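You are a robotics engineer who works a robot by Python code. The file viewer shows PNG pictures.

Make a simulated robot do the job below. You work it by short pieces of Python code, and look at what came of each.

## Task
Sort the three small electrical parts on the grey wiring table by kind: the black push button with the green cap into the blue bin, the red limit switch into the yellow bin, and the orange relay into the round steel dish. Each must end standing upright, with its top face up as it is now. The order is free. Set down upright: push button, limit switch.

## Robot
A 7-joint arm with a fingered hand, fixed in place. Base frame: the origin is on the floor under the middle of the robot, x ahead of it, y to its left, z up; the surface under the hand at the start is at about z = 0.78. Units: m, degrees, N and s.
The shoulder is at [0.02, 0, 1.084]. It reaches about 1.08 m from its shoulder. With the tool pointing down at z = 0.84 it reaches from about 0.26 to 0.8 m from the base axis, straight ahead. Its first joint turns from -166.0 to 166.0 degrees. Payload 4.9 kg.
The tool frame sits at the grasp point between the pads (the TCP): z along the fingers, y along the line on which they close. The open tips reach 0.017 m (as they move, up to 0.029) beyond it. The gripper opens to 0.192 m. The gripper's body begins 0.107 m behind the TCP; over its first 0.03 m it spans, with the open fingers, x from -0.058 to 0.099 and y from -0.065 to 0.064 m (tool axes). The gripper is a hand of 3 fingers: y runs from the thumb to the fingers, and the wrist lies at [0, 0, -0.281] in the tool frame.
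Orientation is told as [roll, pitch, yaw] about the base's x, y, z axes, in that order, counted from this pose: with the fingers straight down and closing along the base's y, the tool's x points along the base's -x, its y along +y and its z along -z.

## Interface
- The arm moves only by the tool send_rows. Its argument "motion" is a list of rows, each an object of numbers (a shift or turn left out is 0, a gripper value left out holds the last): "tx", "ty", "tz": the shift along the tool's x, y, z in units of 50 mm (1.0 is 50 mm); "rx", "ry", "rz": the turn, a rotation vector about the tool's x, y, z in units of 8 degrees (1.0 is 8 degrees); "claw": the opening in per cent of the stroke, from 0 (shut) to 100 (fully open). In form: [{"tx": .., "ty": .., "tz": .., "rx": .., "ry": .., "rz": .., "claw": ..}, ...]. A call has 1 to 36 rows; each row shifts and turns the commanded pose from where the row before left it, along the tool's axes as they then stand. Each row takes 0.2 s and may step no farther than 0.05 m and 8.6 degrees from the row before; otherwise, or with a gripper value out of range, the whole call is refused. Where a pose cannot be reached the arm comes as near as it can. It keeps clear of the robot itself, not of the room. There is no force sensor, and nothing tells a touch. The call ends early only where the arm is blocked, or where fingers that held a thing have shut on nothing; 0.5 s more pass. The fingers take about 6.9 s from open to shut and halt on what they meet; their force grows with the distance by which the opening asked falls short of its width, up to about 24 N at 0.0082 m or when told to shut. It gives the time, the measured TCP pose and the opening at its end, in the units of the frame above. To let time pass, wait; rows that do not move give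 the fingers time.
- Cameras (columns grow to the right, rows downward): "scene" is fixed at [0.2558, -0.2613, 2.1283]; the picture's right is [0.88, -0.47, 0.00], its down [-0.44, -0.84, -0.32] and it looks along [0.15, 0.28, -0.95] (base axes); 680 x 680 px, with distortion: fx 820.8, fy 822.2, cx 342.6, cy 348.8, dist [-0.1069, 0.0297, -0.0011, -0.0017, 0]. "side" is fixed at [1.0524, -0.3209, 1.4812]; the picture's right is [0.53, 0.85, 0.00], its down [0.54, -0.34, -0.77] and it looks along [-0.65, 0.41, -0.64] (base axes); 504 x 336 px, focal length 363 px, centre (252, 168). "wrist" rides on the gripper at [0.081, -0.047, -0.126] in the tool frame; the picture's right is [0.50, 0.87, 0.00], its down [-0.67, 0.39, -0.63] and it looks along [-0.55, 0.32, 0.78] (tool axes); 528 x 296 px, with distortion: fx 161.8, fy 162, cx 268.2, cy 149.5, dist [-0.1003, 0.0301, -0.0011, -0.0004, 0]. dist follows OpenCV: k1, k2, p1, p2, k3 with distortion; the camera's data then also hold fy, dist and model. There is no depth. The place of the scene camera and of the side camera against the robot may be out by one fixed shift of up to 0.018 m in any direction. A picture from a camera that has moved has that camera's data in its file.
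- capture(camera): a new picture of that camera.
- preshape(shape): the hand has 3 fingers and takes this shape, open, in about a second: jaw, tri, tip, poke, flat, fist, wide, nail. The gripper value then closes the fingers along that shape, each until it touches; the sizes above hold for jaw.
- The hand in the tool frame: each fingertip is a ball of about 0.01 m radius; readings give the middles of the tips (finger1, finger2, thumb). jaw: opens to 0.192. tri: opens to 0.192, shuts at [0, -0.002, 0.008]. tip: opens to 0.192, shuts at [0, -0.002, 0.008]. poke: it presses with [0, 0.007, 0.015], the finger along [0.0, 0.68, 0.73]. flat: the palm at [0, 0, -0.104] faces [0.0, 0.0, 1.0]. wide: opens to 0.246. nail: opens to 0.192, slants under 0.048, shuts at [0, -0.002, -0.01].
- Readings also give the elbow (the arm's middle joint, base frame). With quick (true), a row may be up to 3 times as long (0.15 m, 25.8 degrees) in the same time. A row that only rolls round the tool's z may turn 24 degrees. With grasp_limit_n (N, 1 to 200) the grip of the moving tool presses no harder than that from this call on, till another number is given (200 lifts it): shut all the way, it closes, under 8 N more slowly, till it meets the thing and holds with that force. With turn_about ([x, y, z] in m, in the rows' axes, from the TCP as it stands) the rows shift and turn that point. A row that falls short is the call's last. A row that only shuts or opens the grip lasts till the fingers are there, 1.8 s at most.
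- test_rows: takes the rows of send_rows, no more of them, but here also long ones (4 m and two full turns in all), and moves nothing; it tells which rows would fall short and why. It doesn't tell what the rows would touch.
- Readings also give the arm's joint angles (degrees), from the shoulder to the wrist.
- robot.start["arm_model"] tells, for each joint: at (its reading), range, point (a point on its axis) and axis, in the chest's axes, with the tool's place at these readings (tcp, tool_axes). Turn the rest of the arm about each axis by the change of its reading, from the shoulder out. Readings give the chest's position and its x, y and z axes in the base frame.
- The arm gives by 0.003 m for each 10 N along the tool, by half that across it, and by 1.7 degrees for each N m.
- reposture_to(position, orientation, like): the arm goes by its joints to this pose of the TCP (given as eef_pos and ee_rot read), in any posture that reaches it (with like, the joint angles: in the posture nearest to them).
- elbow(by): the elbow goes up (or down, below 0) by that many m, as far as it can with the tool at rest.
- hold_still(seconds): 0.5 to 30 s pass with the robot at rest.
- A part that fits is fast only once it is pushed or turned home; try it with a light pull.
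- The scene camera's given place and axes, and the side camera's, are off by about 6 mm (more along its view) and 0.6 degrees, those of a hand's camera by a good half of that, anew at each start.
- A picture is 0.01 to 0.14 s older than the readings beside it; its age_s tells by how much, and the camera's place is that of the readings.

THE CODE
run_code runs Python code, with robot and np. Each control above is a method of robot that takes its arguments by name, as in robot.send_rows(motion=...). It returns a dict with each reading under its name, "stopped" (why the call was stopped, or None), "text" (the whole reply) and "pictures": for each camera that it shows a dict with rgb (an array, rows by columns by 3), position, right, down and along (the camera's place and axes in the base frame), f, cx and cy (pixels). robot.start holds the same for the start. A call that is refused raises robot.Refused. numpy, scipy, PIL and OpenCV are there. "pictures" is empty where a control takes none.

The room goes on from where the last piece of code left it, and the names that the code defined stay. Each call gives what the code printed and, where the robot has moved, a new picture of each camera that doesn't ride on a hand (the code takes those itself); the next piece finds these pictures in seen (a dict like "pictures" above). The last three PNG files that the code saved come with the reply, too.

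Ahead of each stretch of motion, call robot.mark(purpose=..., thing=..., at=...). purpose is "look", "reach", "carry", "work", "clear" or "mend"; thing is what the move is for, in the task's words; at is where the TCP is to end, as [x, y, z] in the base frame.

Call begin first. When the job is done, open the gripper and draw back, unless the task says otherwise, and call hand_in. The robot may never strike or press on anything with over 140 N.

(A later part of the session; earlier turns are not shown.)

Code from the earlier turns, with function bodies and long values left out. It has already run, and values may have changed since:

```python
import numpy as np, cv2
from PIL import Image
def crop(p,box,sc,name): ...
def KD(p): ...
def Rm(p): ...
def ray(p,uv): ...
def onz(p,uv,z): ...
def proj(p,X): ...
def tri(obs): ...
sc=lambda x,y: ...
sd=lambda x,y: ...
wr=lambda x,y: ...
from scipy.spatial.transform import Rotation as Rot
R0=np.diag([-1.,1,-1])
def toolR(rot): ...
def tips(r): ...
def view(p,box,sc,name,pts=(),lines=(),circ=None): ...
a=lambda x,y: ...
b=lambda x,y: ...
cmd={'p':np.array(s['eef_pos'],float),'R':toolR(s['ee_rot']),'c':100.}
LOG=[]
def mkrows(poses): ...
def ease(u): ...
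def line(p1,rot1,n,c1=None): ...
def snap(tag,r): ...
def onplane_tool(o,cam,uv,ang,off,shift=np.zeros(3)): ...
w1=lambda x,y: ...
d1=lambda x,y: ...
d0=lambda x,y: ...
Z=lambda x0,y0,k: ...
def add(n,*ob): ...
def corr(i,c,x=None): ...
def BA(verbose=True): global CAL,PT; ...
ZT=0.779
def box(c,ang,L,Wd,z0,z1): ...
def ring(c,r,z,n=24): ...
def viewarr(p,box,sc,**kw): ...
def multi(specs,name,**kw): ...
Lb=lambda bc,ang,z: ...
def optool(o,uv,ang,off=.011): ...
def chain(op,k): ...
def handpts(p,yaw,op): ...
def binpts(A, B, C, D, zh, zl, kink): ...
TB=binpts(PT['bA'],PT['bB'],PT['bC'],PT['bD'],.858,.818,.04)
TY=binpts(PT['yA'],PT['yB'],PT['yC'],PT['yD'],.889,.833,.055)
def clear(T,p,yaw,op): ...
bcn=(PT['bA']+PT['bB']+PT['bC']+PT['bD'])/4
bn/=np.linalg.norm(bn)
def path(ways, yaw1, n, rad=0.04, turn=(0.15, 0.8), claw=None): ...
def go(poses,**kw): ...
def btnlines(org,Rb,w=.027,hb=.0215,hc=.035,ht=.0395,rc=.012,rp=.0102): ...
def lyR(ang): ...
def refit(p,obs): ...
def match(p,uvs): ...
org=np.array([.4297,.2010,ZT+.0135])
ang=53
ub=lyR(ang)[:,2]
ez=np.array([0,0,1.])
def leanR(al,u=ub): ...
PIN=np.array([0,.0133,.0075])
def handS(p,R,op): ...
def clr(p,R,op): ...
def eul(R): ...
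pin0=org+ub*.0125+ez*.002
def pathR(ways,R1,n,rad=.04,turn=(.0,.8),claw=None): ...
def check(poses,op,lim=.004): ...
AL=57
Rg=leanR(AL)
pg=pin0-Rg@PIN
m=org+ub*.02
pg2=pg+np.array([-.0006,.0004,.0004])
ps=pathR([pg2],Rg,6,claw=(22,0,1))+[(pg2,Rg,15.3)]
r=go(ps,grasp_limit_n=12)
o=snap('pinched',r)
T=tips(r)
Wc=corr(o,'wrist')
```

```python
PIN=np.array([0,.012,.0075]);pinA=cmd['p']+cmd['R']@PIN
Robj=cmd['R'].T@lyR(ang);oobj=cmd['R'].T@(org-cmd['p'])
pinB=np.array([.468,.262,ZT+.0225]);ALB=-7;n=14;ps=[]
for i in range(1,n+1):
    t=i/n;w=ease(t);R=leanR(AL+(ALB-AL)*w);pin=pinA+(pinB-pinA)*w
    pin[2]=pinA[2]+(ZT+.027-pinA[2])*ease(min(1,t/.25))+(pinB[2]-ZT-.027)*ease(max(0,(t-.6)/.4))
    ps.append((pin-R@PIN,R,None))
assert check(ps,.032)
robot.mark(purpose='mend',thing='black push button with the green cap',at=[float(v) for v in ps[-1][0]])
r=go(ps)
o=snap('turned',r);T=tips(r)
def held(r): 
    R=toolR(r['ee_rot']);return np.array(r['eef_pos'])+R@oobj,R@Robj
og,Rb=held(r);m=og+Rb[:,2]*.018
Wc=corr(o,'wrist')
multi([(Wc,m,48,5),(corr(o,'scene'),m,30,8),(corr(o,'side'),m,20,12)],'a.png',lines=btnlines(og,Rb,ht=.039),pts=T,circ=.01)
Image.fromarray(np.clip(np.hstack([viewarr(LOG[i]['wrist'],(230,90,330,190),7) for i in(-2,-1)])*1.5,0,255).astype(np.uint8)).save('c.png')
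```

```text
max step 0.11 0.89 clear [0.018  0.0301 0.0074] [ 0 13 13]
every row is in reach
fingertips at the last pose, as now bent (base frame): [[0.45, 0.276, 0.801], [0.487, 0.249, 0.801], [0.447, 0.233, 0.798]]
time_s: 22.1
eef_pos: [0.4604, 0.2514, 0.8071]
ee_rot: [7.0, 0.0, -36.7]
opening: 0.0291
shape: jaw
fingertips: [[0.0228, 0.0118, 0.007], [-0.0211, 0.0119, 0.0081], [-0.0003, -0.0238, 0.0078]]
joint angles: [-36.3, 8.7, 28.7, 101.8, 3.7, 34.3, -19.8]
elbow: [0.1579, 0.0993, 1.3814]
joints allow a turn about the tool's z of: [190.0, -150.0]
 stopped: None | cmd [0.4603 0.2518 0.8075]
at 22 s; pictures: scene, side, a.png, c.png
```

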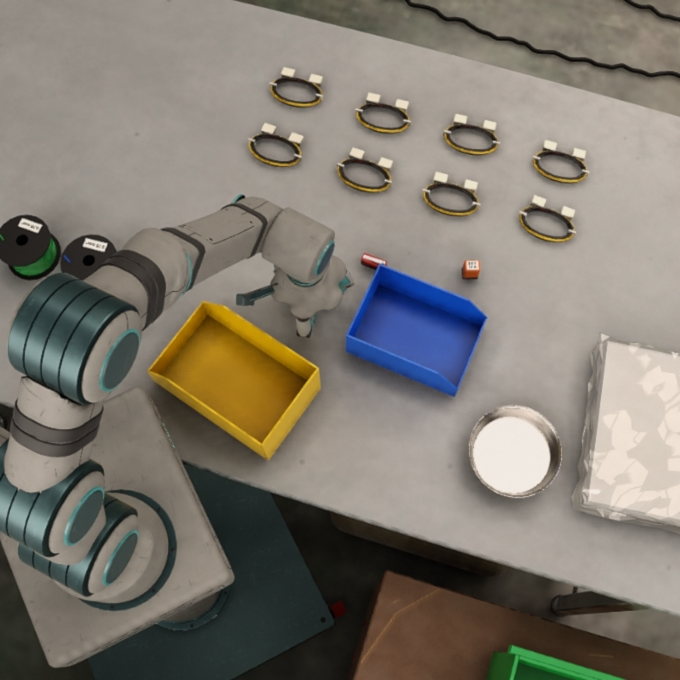

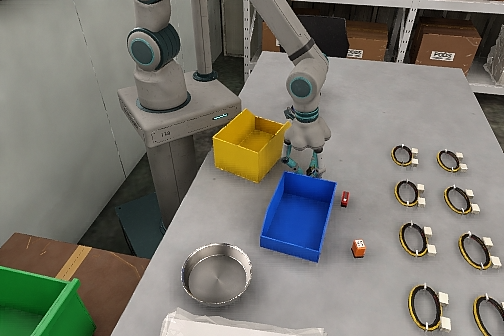

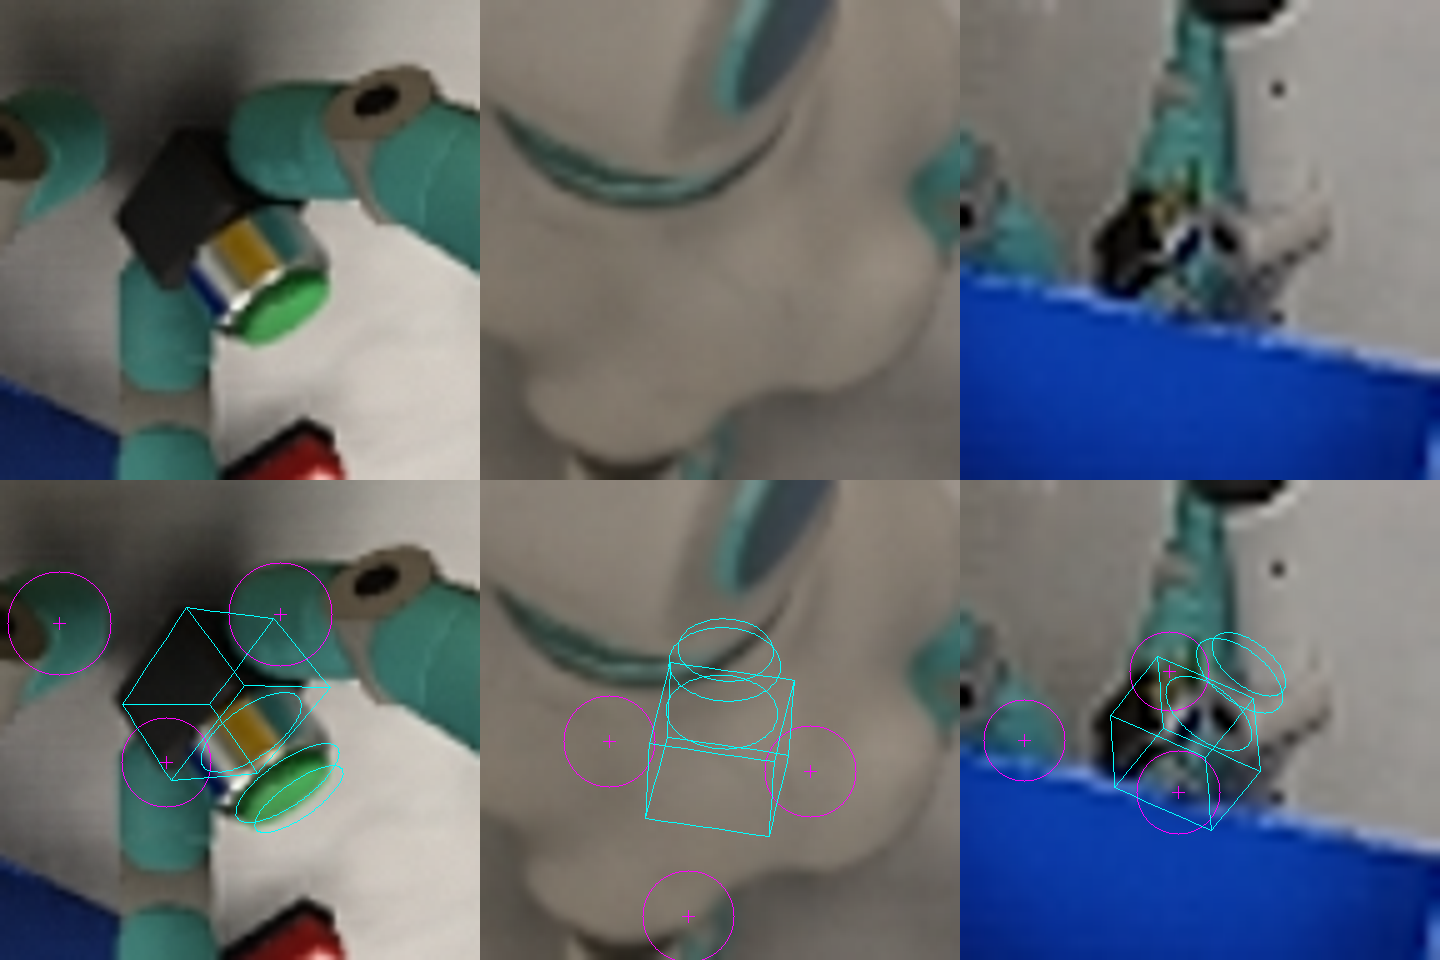

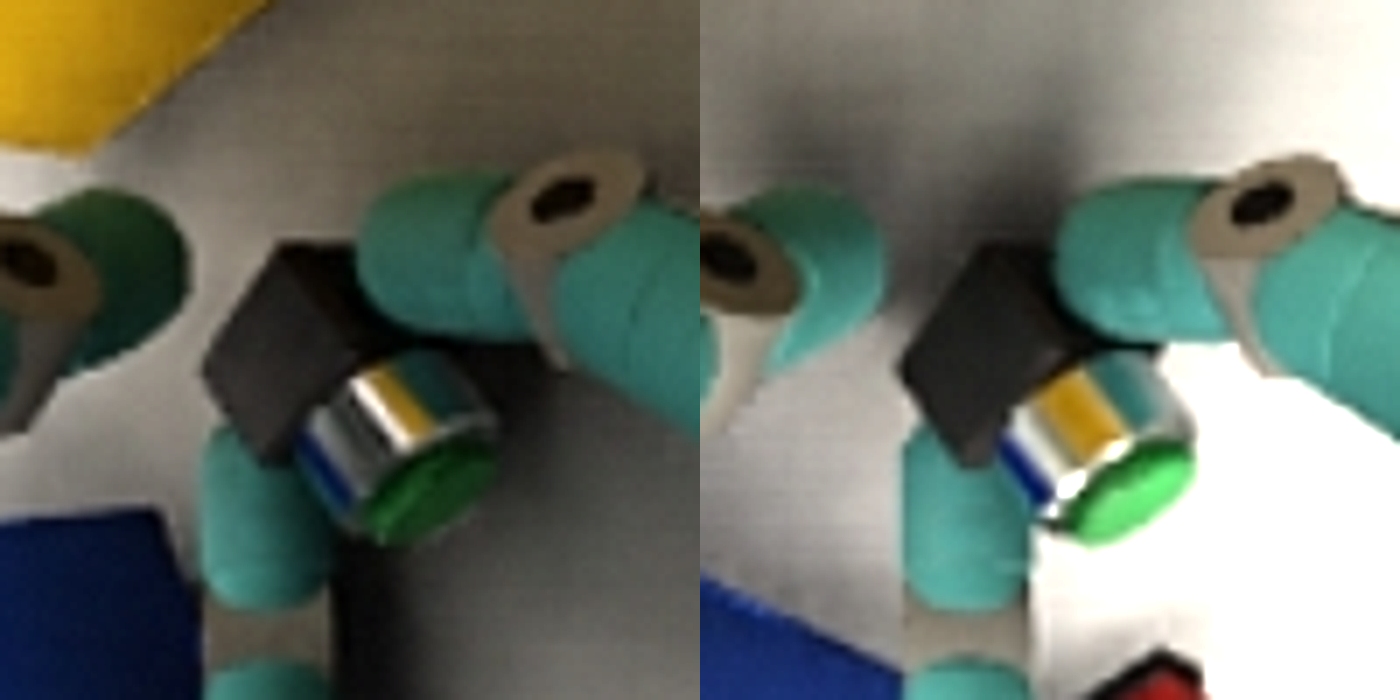

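```python
R=leanR(-9);pin=pinB.copy();pin[2]=ZT+.018
ps=pathR([pin-R@PIN],R,3,turn=(0,1));p=ps[-1][0]
ps+=[(p,R,None),(p,R,17.5),(p,R,19.5),(p,R,21.5)]
r=go(ps)
o=snap('released',r);T=tips(r)
bc=pinB-ub*.003;bc[2]=ZT
def upR(a): return Rot.from_euler('z',a,degrees=True).as_matrix()
m=bc+ez*.02
Wc=corr(o,'wrist')
multi([(Wc,m,48,5),(corr(o,'side'),m,20,12)],'a.png',lines=btnlines(bc,upR(53),ht=.039),pts=T,circ=.01)
```

```text
time_s: 24.2
eef_pos: [0.4607, 0.2512, 0.8036]
ee_rot: [9.0, -0.1, -36.8]
opening: 0.0434
shape: jaw
fingertips: [[0.0246, 0.0168, 0.0068], [-0.0251, 0.0159, 0.0071], [-0.0005, -0.0297, 0.0072]]
joint angles: [-36.0, 7.9, 29.4, 102.8, 5.0, 31.3, -21.3]
elbow: [0.155, 0.0969, 1.3821]
joints allow a turn about the tool's z of: [190.0, -150.0]
 stopped: None | cmd [0.4602 0.2516 0.8025]
at 24 s; pictures: scene, side, a.png
```

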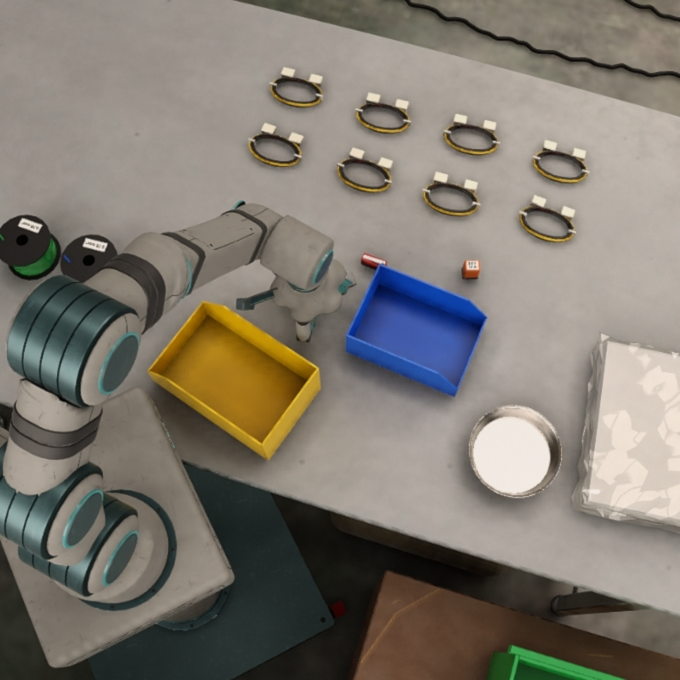

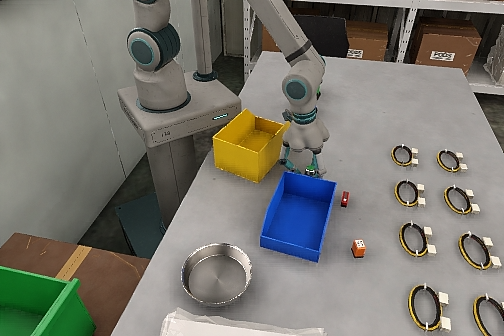

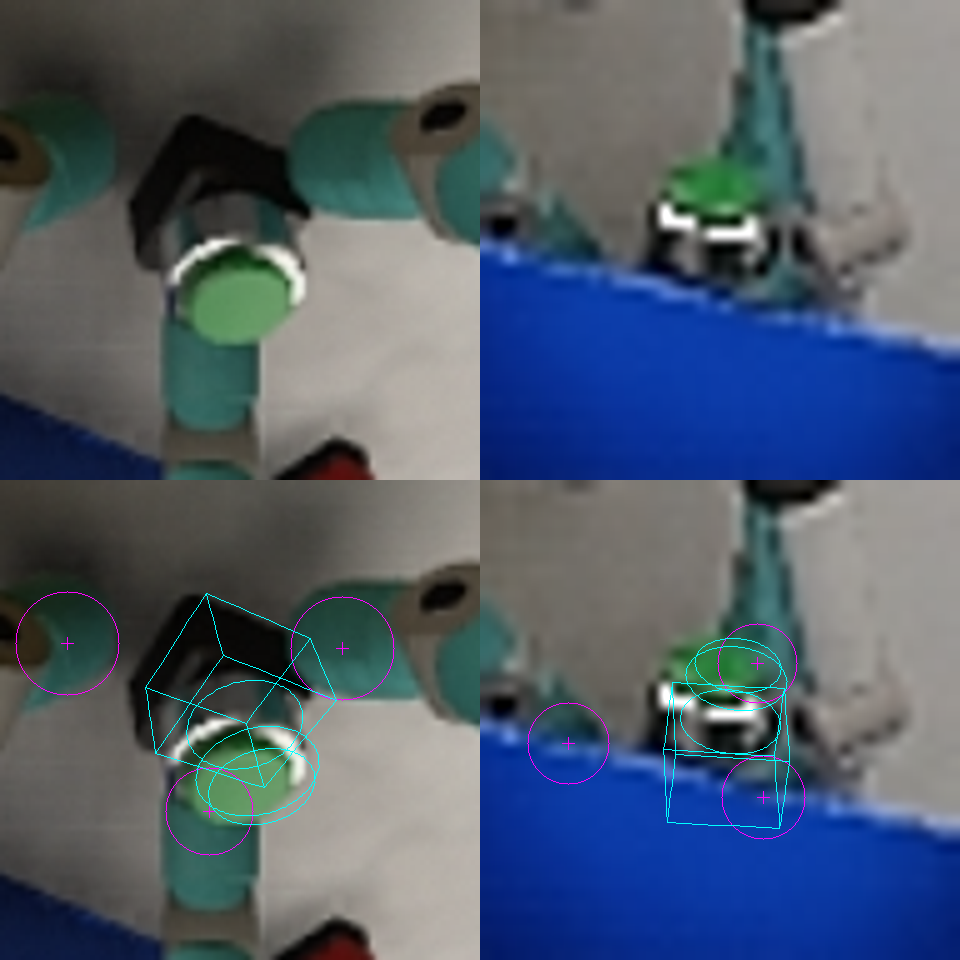

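```python
def pix(p,X,half,k,x,y):
    u=proj(p,X)[0].round().astype(int);return (u[0]-half+x/k-.5,u[1]-half+y/k-.5)
c1=onz(Wc,pix(Wc,m,48,5,239,307),ZT+.039);Dc=corr(o,'side');c2=onz(Dc,pix(Dc,m,20,12,715-480,183),ZT+.039)
k1=onz(Wc,pix(Wc,m,48,5,192,110),ZT);k2=onz(Wc,pix(Wc,m,48,5,127,205),ZT);k3=onz(Wc,pix(Wc,m,48,5,288,150),ZT)
print(c1,c2,k1,np.degrees(np.arctan2(*(k2-k1)[1::-1])),np.degrees(np.arctan2(*(k3-k1)[1::-1])))
bc=c1.copy();bc[2]=ZT
R=leanR(0);p=bc+ez*.014-R@PIN;print(p,cmd['p'])
assert np.linalg.norm(p-cmd['p'])<.015
ps=pathR([p],R,4,turn=(0,1))+[(p,R,15.0)]
robot.mark(purpose='mend',thing='black push button with the green cap',at=[float(v) for v in p])
r=go(ps)
o=snap('regripped',r);T=tips(r);m=bc+ez*.02
Wc=corr(o,'wrist')
multi([(Wc,m,48,5),(corr(o,'side'),m,20,12)],'a.png',lines=btnlines(bc,upR(53),ht=.039),pts=T,circ=.01)
print((T-bc)@upR(53))
```

```text
[0.4648 0.2554 0.818 ] [0.4628 0.2554 0.818 ] [0.446  0.2542 0.779 ] -39.339034310642646 53.47650081951037
[0.4576 0.2458 0.8005] [0.4602 0.2516 0.8025]
time_s: 26.6
eef_pos: [0.4571, 0.2449, 0.7994]
ee_rot: [0.0, 0.2, -36.9]
opening: 0.0332
shape: jaw
fingertips: [[0.022, 0.0089, 0.0046], [-0.0207, 0.0073, 0.006], [0.0003, -0.017, 0.0039]]
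joint angles: [-37.0, 13.1, 27.6, 97.9, 0.2, 41.4, -16.4]
elbow: [0.1708, 0.1161, 1.3727]
joints allow a turn about the tool's z of: [180.0, -150.0]
 stopped: None | cmd [0.4576 0.2458 0.8005]
[[-0.0041  0.0218  0.0159]
 [-0.0057 -0.0209  0.0143]
 [-0.03    0.0001  0.0165]]
at 27 s; pictures: scene, side, a.png
```

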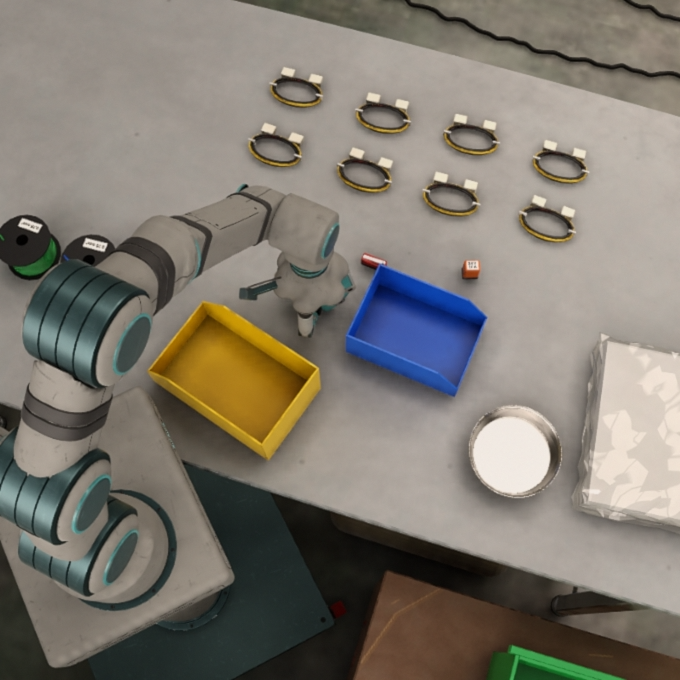

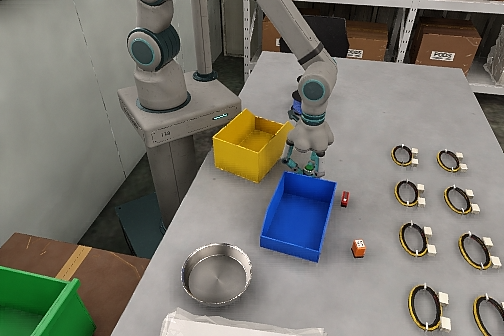

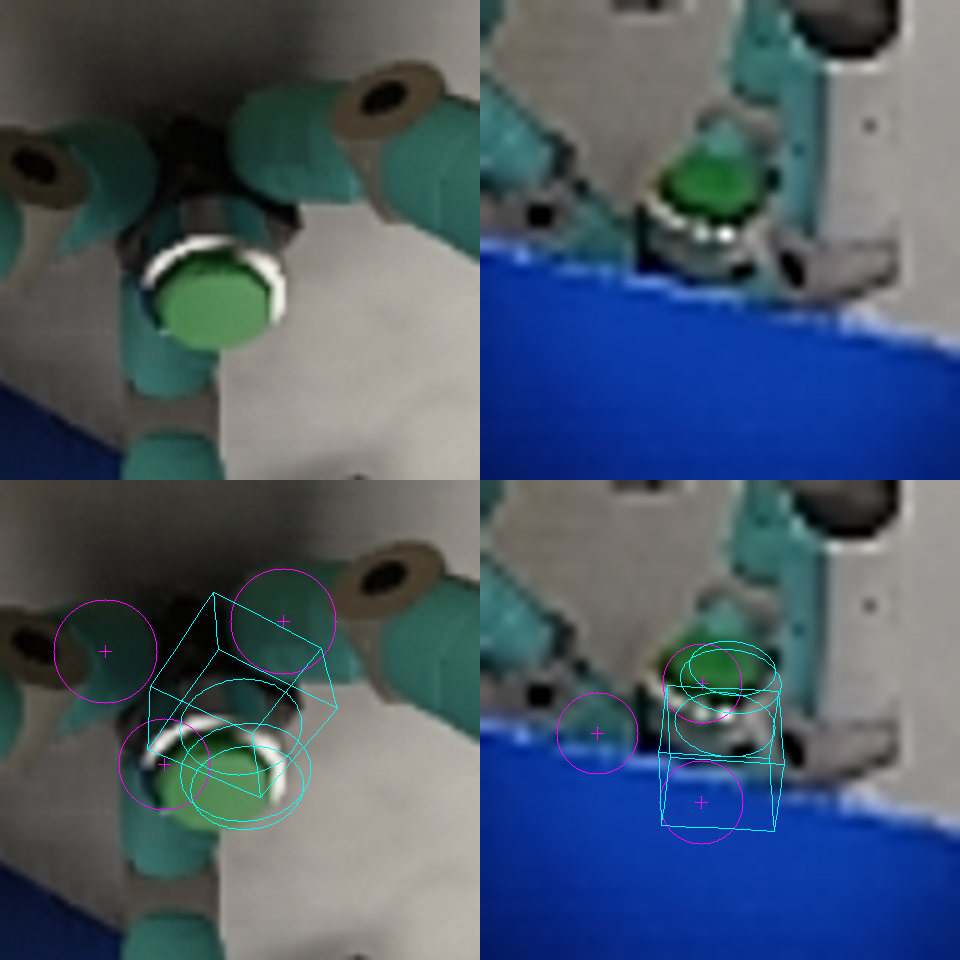

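```python
pb=bcn-bn*.015
robot.mark(purpose='carry',thing='black push button with the green cap',at=[float(pb[0]),float(pb[1]),0.803])
zg=cmd['p'][2]
r=go(pathR([cmd['p']+ez*.008],cmd['R'],6))
o=snap('lifted8',r);T=tips(r)
def cmp(idx=(-2,-1),bx=(220,90,320,190),k=7,name='c.png'):
    Image.fromarray(np.clip((np.hstack([viewarr(LOG[i]['wrist'],bx,k) for i in idx])/255.)**.6*255,0,255).astype(np.uint8)).save(name)
cmp()
multi([(corr(LOG[-2],'side'),m,30,10),(corr(o,'side'),m,30,10)],'a.png')
```

```text
time_s: 28.2
eef_pos: [0.4584, 0.2442, 0.8089]
ee_rot: [0.0, 0.2, -36.9]
opening: 0.0327
shape: jaw
fingertips: [[0.0215, 0.0094, 0.004], [-0.0207, 0.0073, 0.006], [0.0003, -0.017, 0.0039]]
joint angles: [-37.0, 12.3, 27.3, 98.1, 0.2, 42.3, -16.3]
elbow: [0.168, 0.1106, 1.3762]
joints allow a turn about the tool's z of: [180.0, -150.0]
 stopped: None | cmd [0.4576 0.2458 0.8085]
at 28 s; pictures: scene, side, c.png, a.png
```

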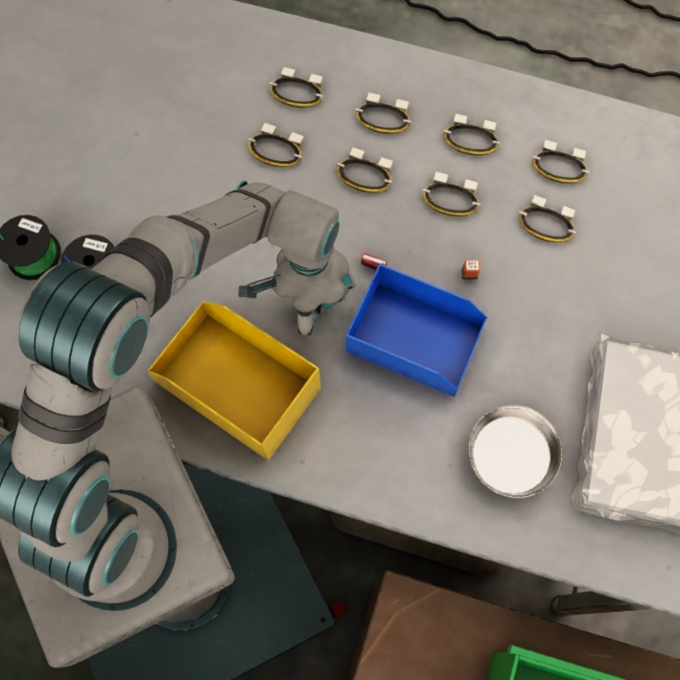

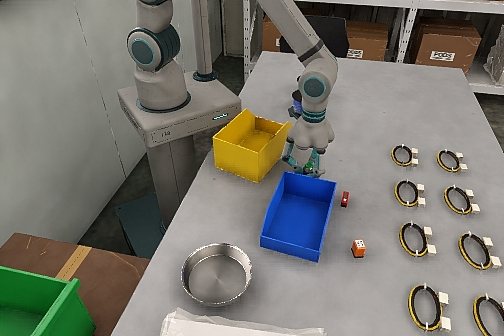

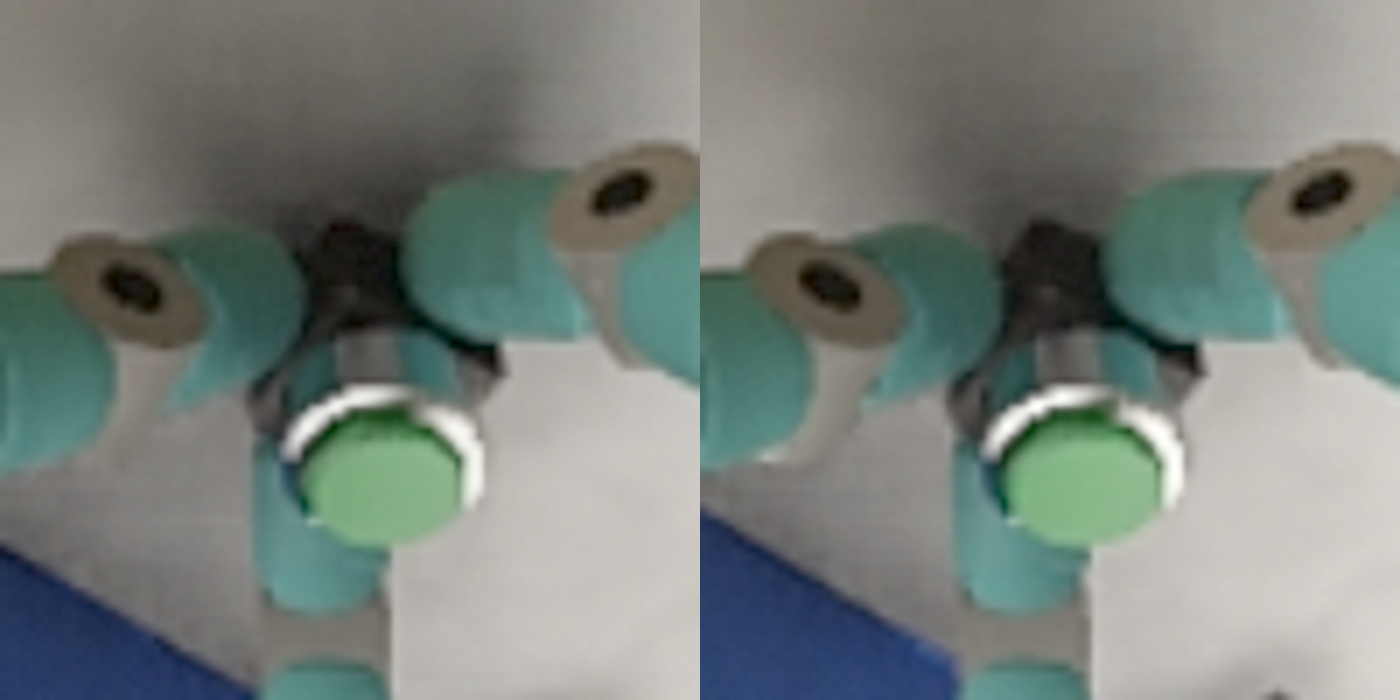

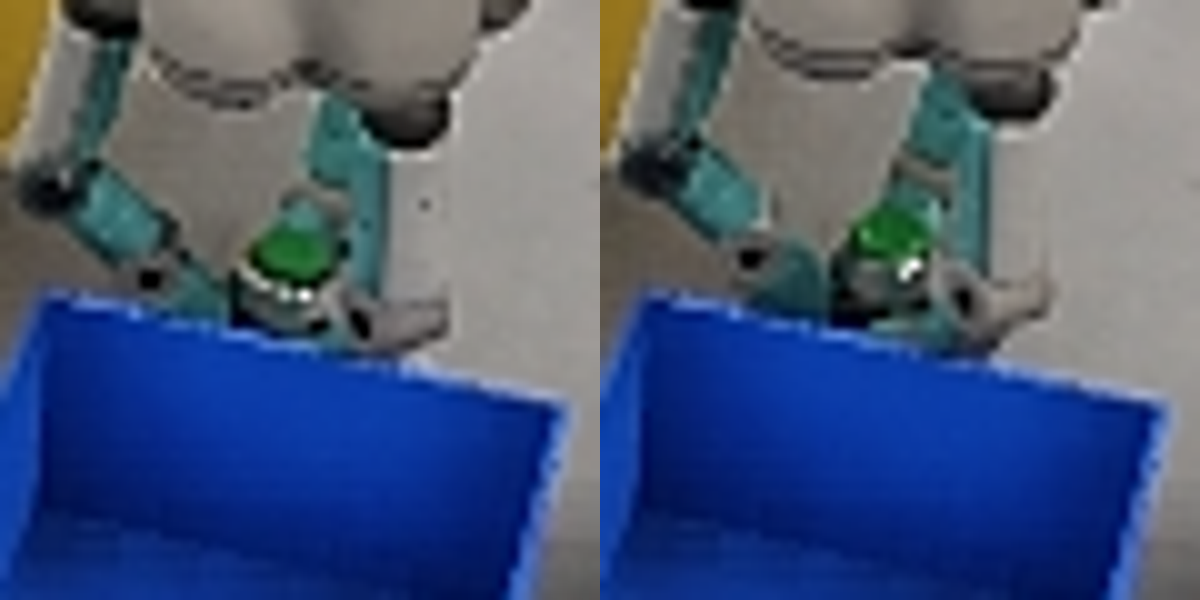

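```python
Wc,Dc=corr(o,'wrist'),corr(o,'side');w7=Z(220,90,7)
X,e=tri([(Wc,w7(383,492)),(Dc,pix(Dc,m,30,10,293,231))]);print(X,e,cmd['R'].T@(X-np.array(r['eef_pos'])))
# corners of the base in the tool frame
for uv,h in[((343,218),0),((247,410),.021),((506,372),.021)]:
    for dz in(0,.003):
        print(uv,dz,cmd['R'].T@(onz(Wc,w7(*uv),r['eef_pos'][2]-.0215+h+dz)-np.array(r['eef_pos'])))
view(o['wrist'],(130,20,400,250),4,'c.png')
for yaw,sg in[(8.5,-1),(-51.5,1)]:
    for off in[.012,.015,.017]:
        p=bcn+bn*off*sg;p[2]=.802;print(yaw,off,p,clear(TB,p,yaw,.03),clear(TB,p,yaw,.044))
```

```text
[0.4628 0.2505 0.8284] [0.0009, 0.0009] [ 0.0003  0.0077 -0.0195]
(343, 218) 0 [ 0.0122 -0.0036  0.0215]
(343, 218) 0.003 [ 0.0137 -0.0045  0.0185]
(247, 410) 0 [-0.0111 -0.0061  0.0005]
(247, 410) 0.003 [-0.0089 -0.0071 -0.0025]
(506, 372) 0 [0.0126 0.0221 0.0005]
(506, 372) 0.003 [ 0.0142  0.0204 -0.0025]
8.5 0.012 [0.5804 0.111  0.802 ] [0.012, 0.0034, 0.011] [0.01, -0.0006, 0.0091]
8.5 0.015 [0.578  0.1091 0.802 ] [0.0091, 0.0063, 0.008] [0.007, 0.0023, 0.0061]
8.5 0.017 [0.5765 0.1079 0.802 ] [0.0071, 0.0083, 0.0061] [0.005, 0.0042, 0.0041]
-51.5 0.012 [0.5992 0.1259 0.802 ] [0.0114, 0.0119, 0.0028] [0.0094, 0.0099, -0.001]
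-51.5 0.015 [0.6015 0.1278 0.802 ] [0.0085, 0.009, 0.0058] [0.0064, 0.0069, 0.0019]
-51.5 0.017 [0.6031 0.129  0.802 ] [0.0065, 0.007, 0.0077] [0.0044, 0.0049, 0.0038]
at 28 s; pictures: c.png
```

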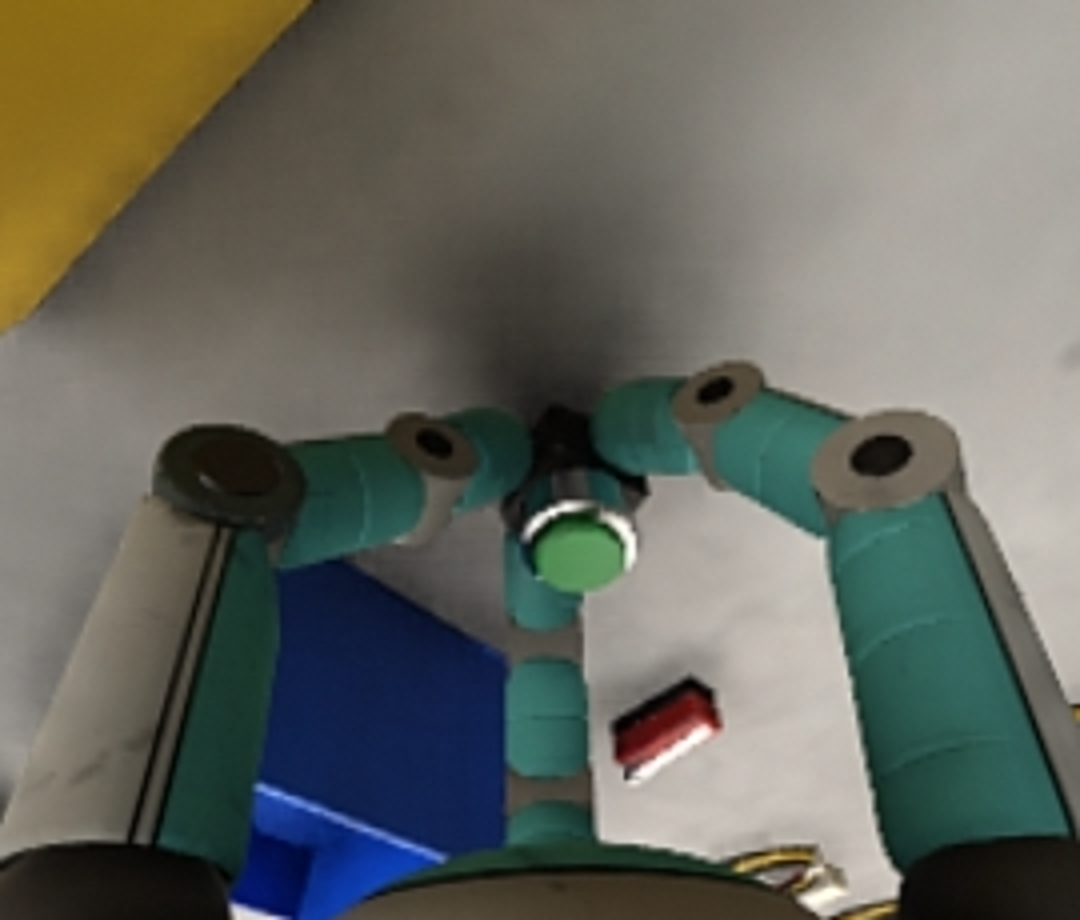

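```python
pb=bcn-bn*.0165;p0=cmd['p']
ps=pathR([[p0[0],p0[1],.905],[pb[0],pb[1],.905],[pb[0],pb[1],.813]],toolR([0,0,8.5]),24,rad=.04,turn=(.22,.7))
assert check(ps,.03)
robot.mark(purpose='carry',thing='black push button with the green cap',at=[float(pb[0]),float(pb[1]),0.801])
r=go(ps)
o=snap('in blue',r);T=tips(r);m=cmd['p']+ez*.03
cmp()
multi([(corr(o,'scene'),m,70,5),(corr(o,'side'),m,50,7)],'a.png')
view(o['wrist'],(0,0,528,296),2.5,'b.png')
```

```text
max step 0.44 0.77 clear [0.008  0.0357 0.013 ] [23  0  0]
every row is in reach
fingertips at the last pose, as now bent (base frame): [[0.555, 0.114, 0.808], [0.597, 0.119, 0.807], [0.58, 0.091, 0.809]]
time_s: 33.4
eef_pos: [0.5777, 0.1077, 0.8135]
ee_rot: [0.1, 0.2, 8.2]
opening: 0.0334
shape: jaw
fingertips: [[0.0215, 0.0094, 0.004], [-0.0207, 0.0073, 0.006], [-0.0001, -0.0168, 0.0032]]
joint angles: [-17.8, 21.8, 24.3, 85.9, 0.3, 47.9, -80.6]
elbow: [0.236, 0.0669, 1.3502]
joints allow a turn about the tool's z of: [250.0, -90.0]
 stopped: None | cmd [0.5769 0.1082 0.813 ]
at 33 s; pictures: scene, side, c.png, a.png, b.png
```

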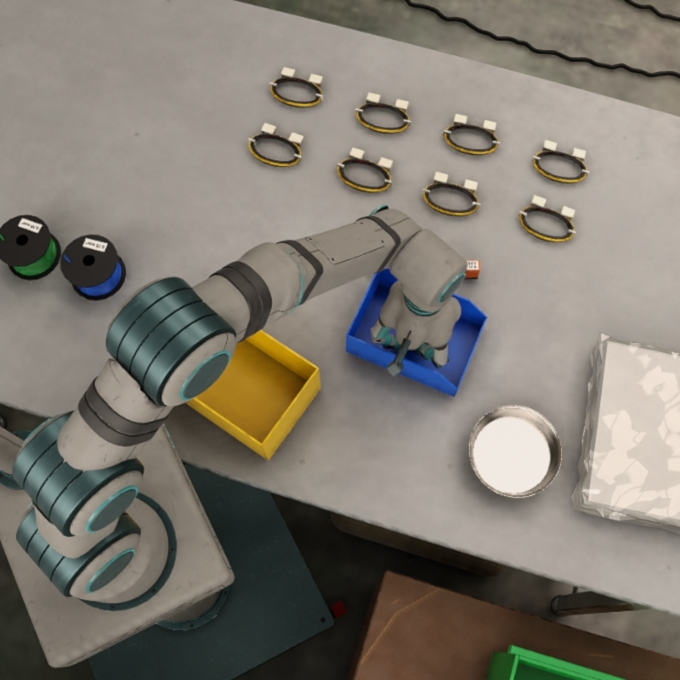

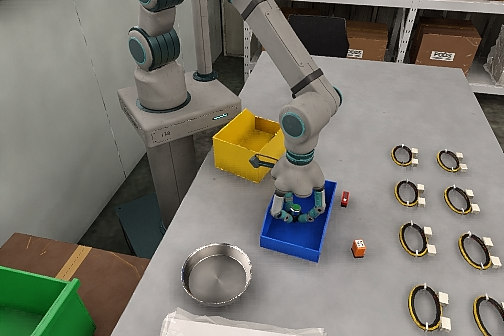

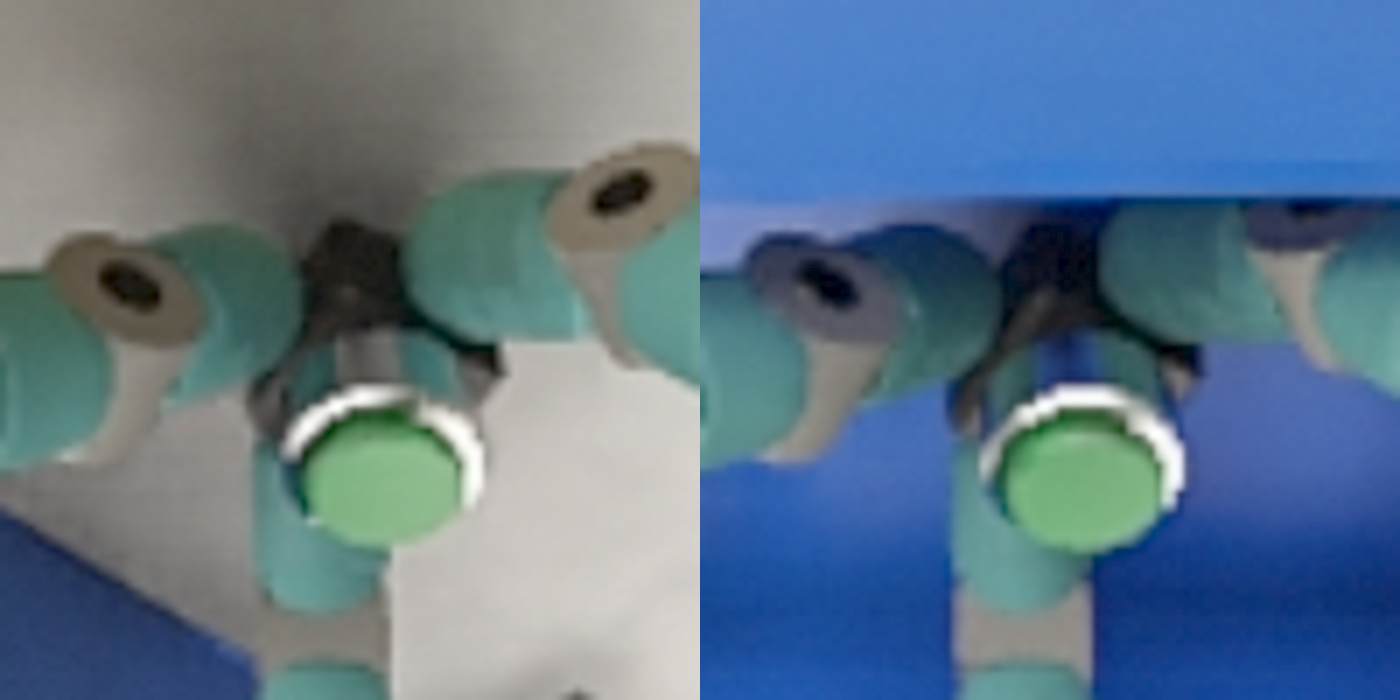

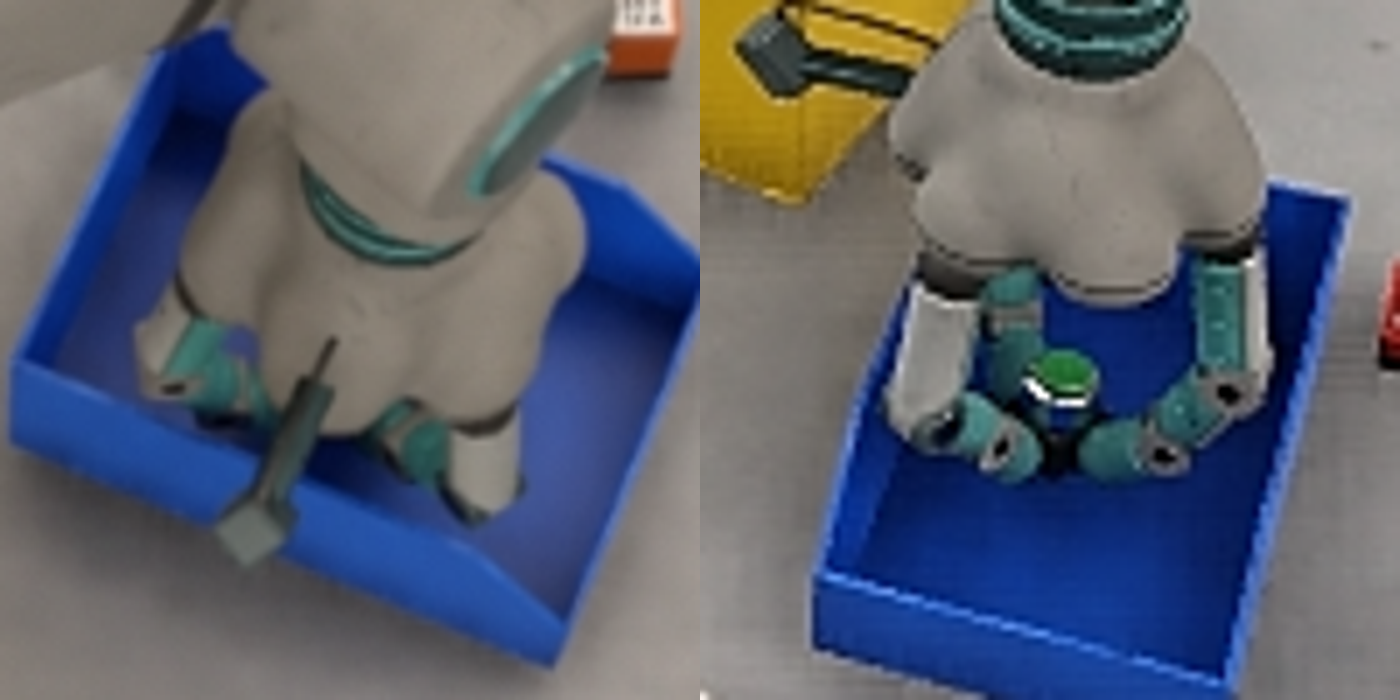

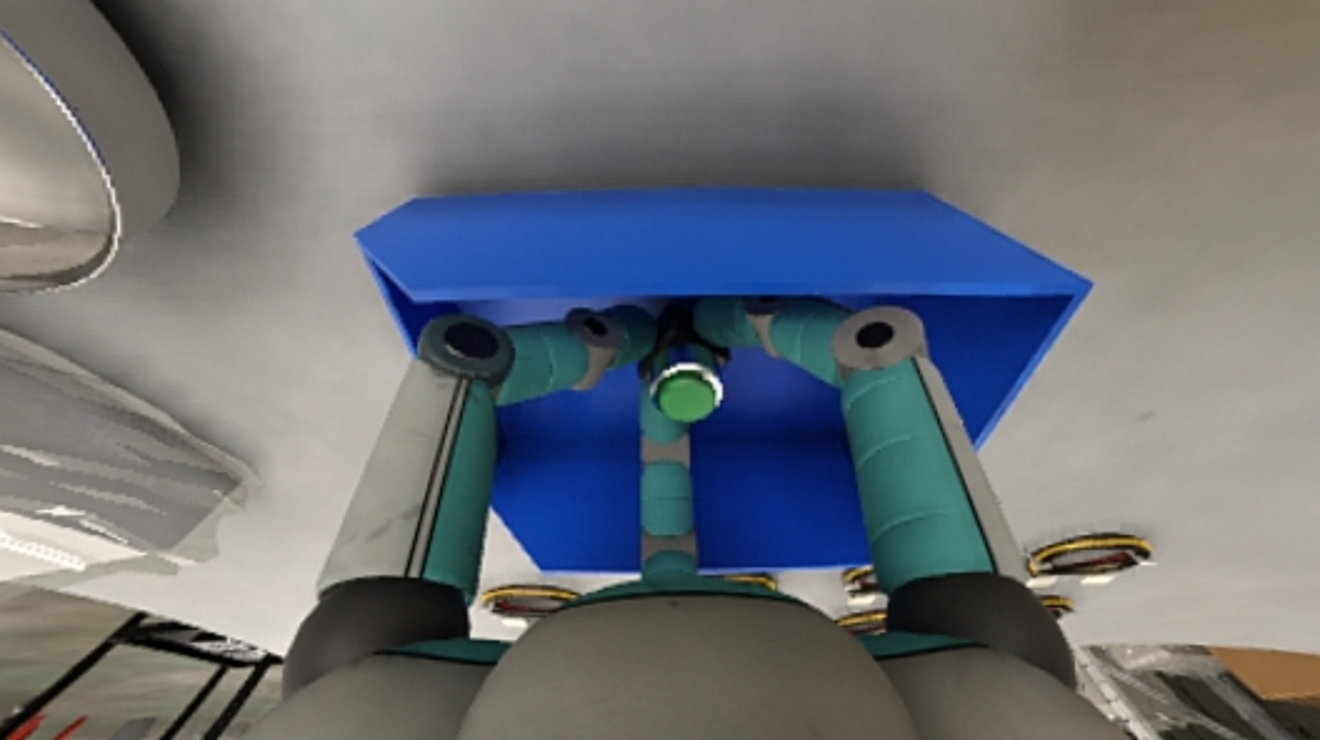

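```python
p=cmd['p']+bn*.0007;p[2]=.8015;R=cmd['R']
r=go(pathR([p],R,4)+[(p,R,None),(p,R,17.5),(p,R,19.5),(p,R,21.5)])
o=snap('button set',r);T=tips(r)
cmp()
multi([(corr(o,'scene'),m,70,5),(corr(o,'side'),m,50,7)],'a.png')
```

```text
time_s: 35.9
eef_pos: [0.5781, 0.1104, 0.8012]
ee_rot: [0.1, 0.1, 8.2]
opening: 0.0417
shape: jaw
fingertips: [[0.0266, 0.0141, 0.007], [-0.0247, 0.0133, 0.0066], [-0.0003, -0.0291, 0.0073]]
joint angles: [-17.8, 22.9, 24.8, 85.5, 0.3, 46.8, -80.6]
elbow: [0.2413, 0.0714, 1.3422]
joints allow a turn about the tool's z of: [250.0, -90.0]
 stopped: None | cmd [0.5774 0.1086 0.8015]
at 36 s; pictures: scene, side, c.png, a.png
```

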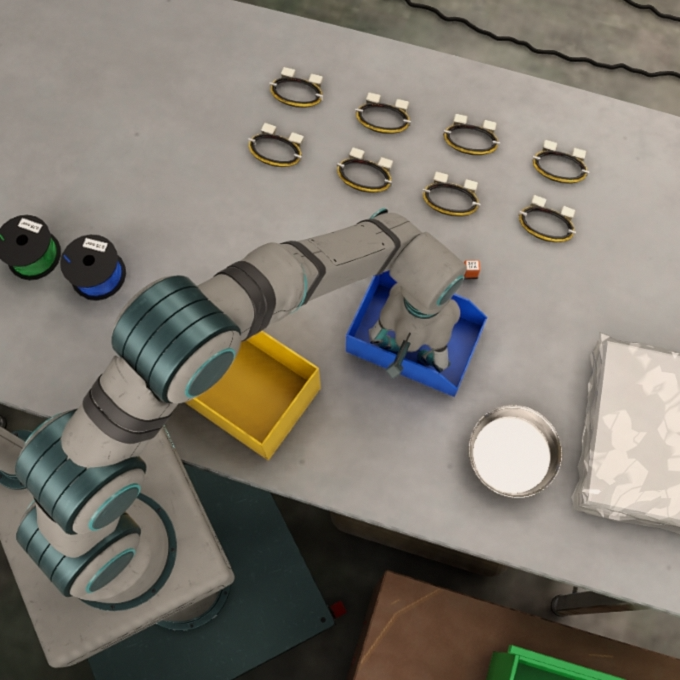

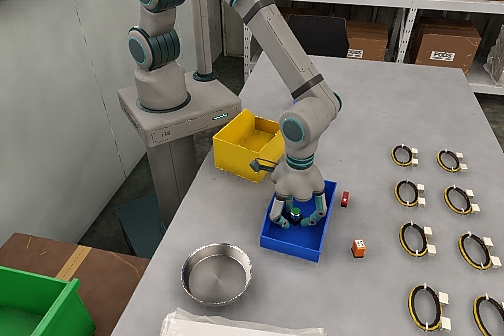

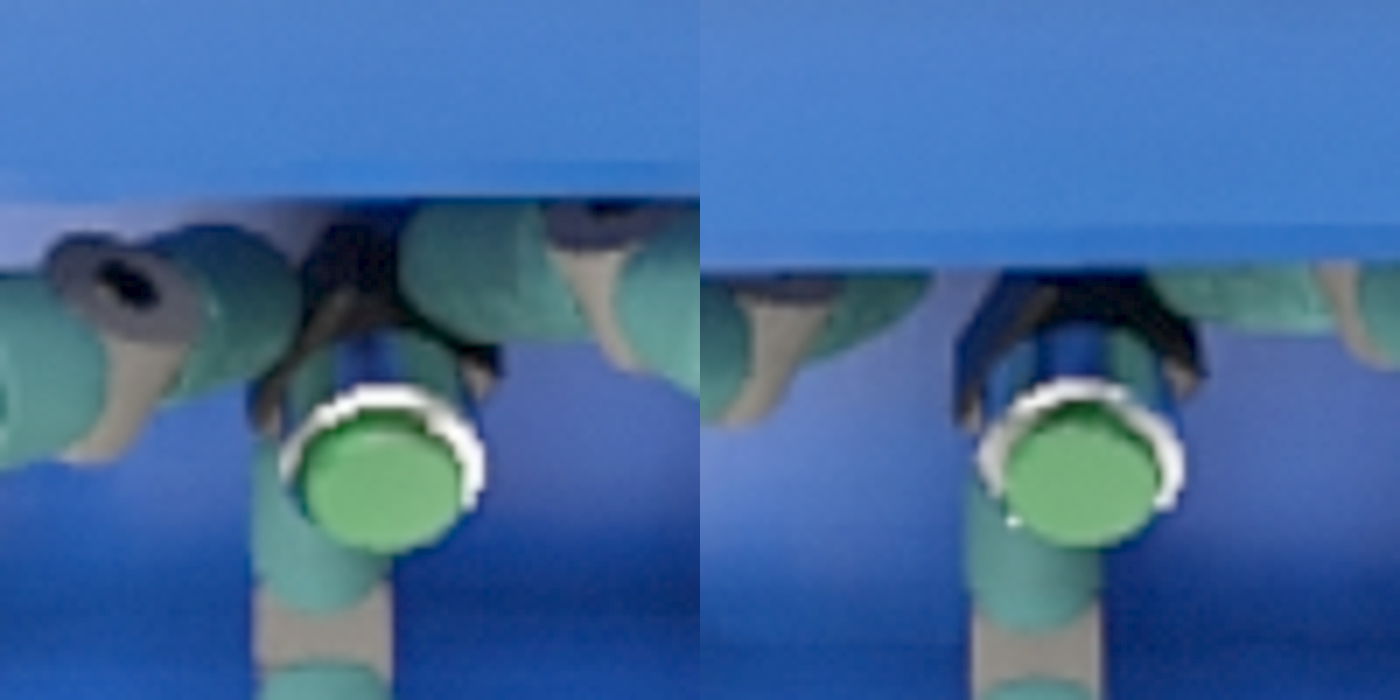

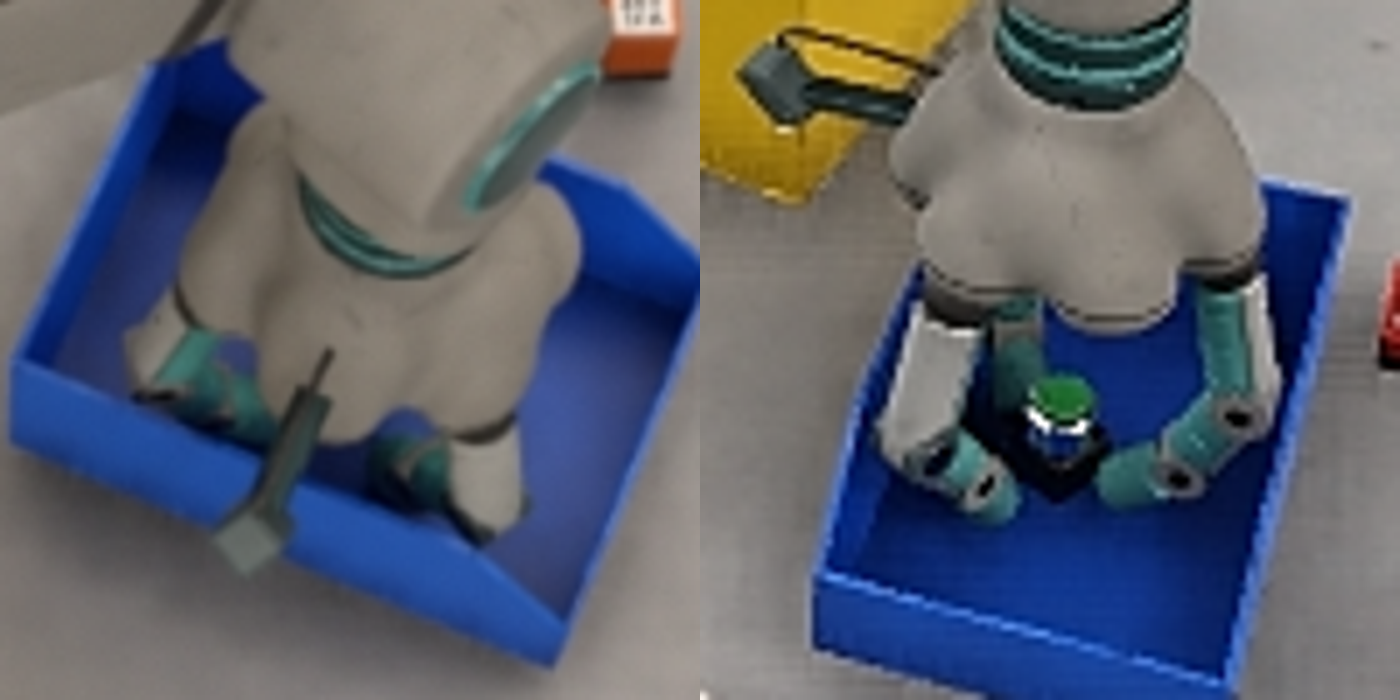

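```python
print([(i,l['tag']) for i,l in enumerate(LOG)])
swc=np.array([.5922,.2738,ZT]);swa=129.5
Ls=lambda c,a,z=ZT:box(c,a,.042,.0145,z,z+.018)
ms=swc+ez*.01
multi([(corr(2,'wrist'),ms,24,10),(corr(11,'wrist'),ms,24,10),(corr(3,'scene'),ms,15,16),(corr(3,'side'),ms,12,20)],'a.png',lines=Ls(swc,swa))
us=np.array([np.cos(np.radians(swa)),np.sin(np.radians(swa)),0])
psw=swc-us*.0118+ez*.0187;Rs=toolR([0,0,swa-90]);print(psw,clr(psw,Rs,.035),clr(psw,Rs,.02))
```

```text
[(0, 'start'), (1, 'above button'), (2, 'at button'), (3, 'button gripped'), (4, 'button over floor'), (5, 'rest after drop'), (6, 'lean above'), (7, 'pinched'), (8, 'turned'), (9, 'released'), (10, 'regripped'), (11, 'lifted8'), (12, 'in blue'), (13, 'button set')]
[0.5997 0.2647 0.7977] [0.0137 0.1568 0.0007] [0.012  0.1568 0.0007]
at 36 s; pictures: a.png
```

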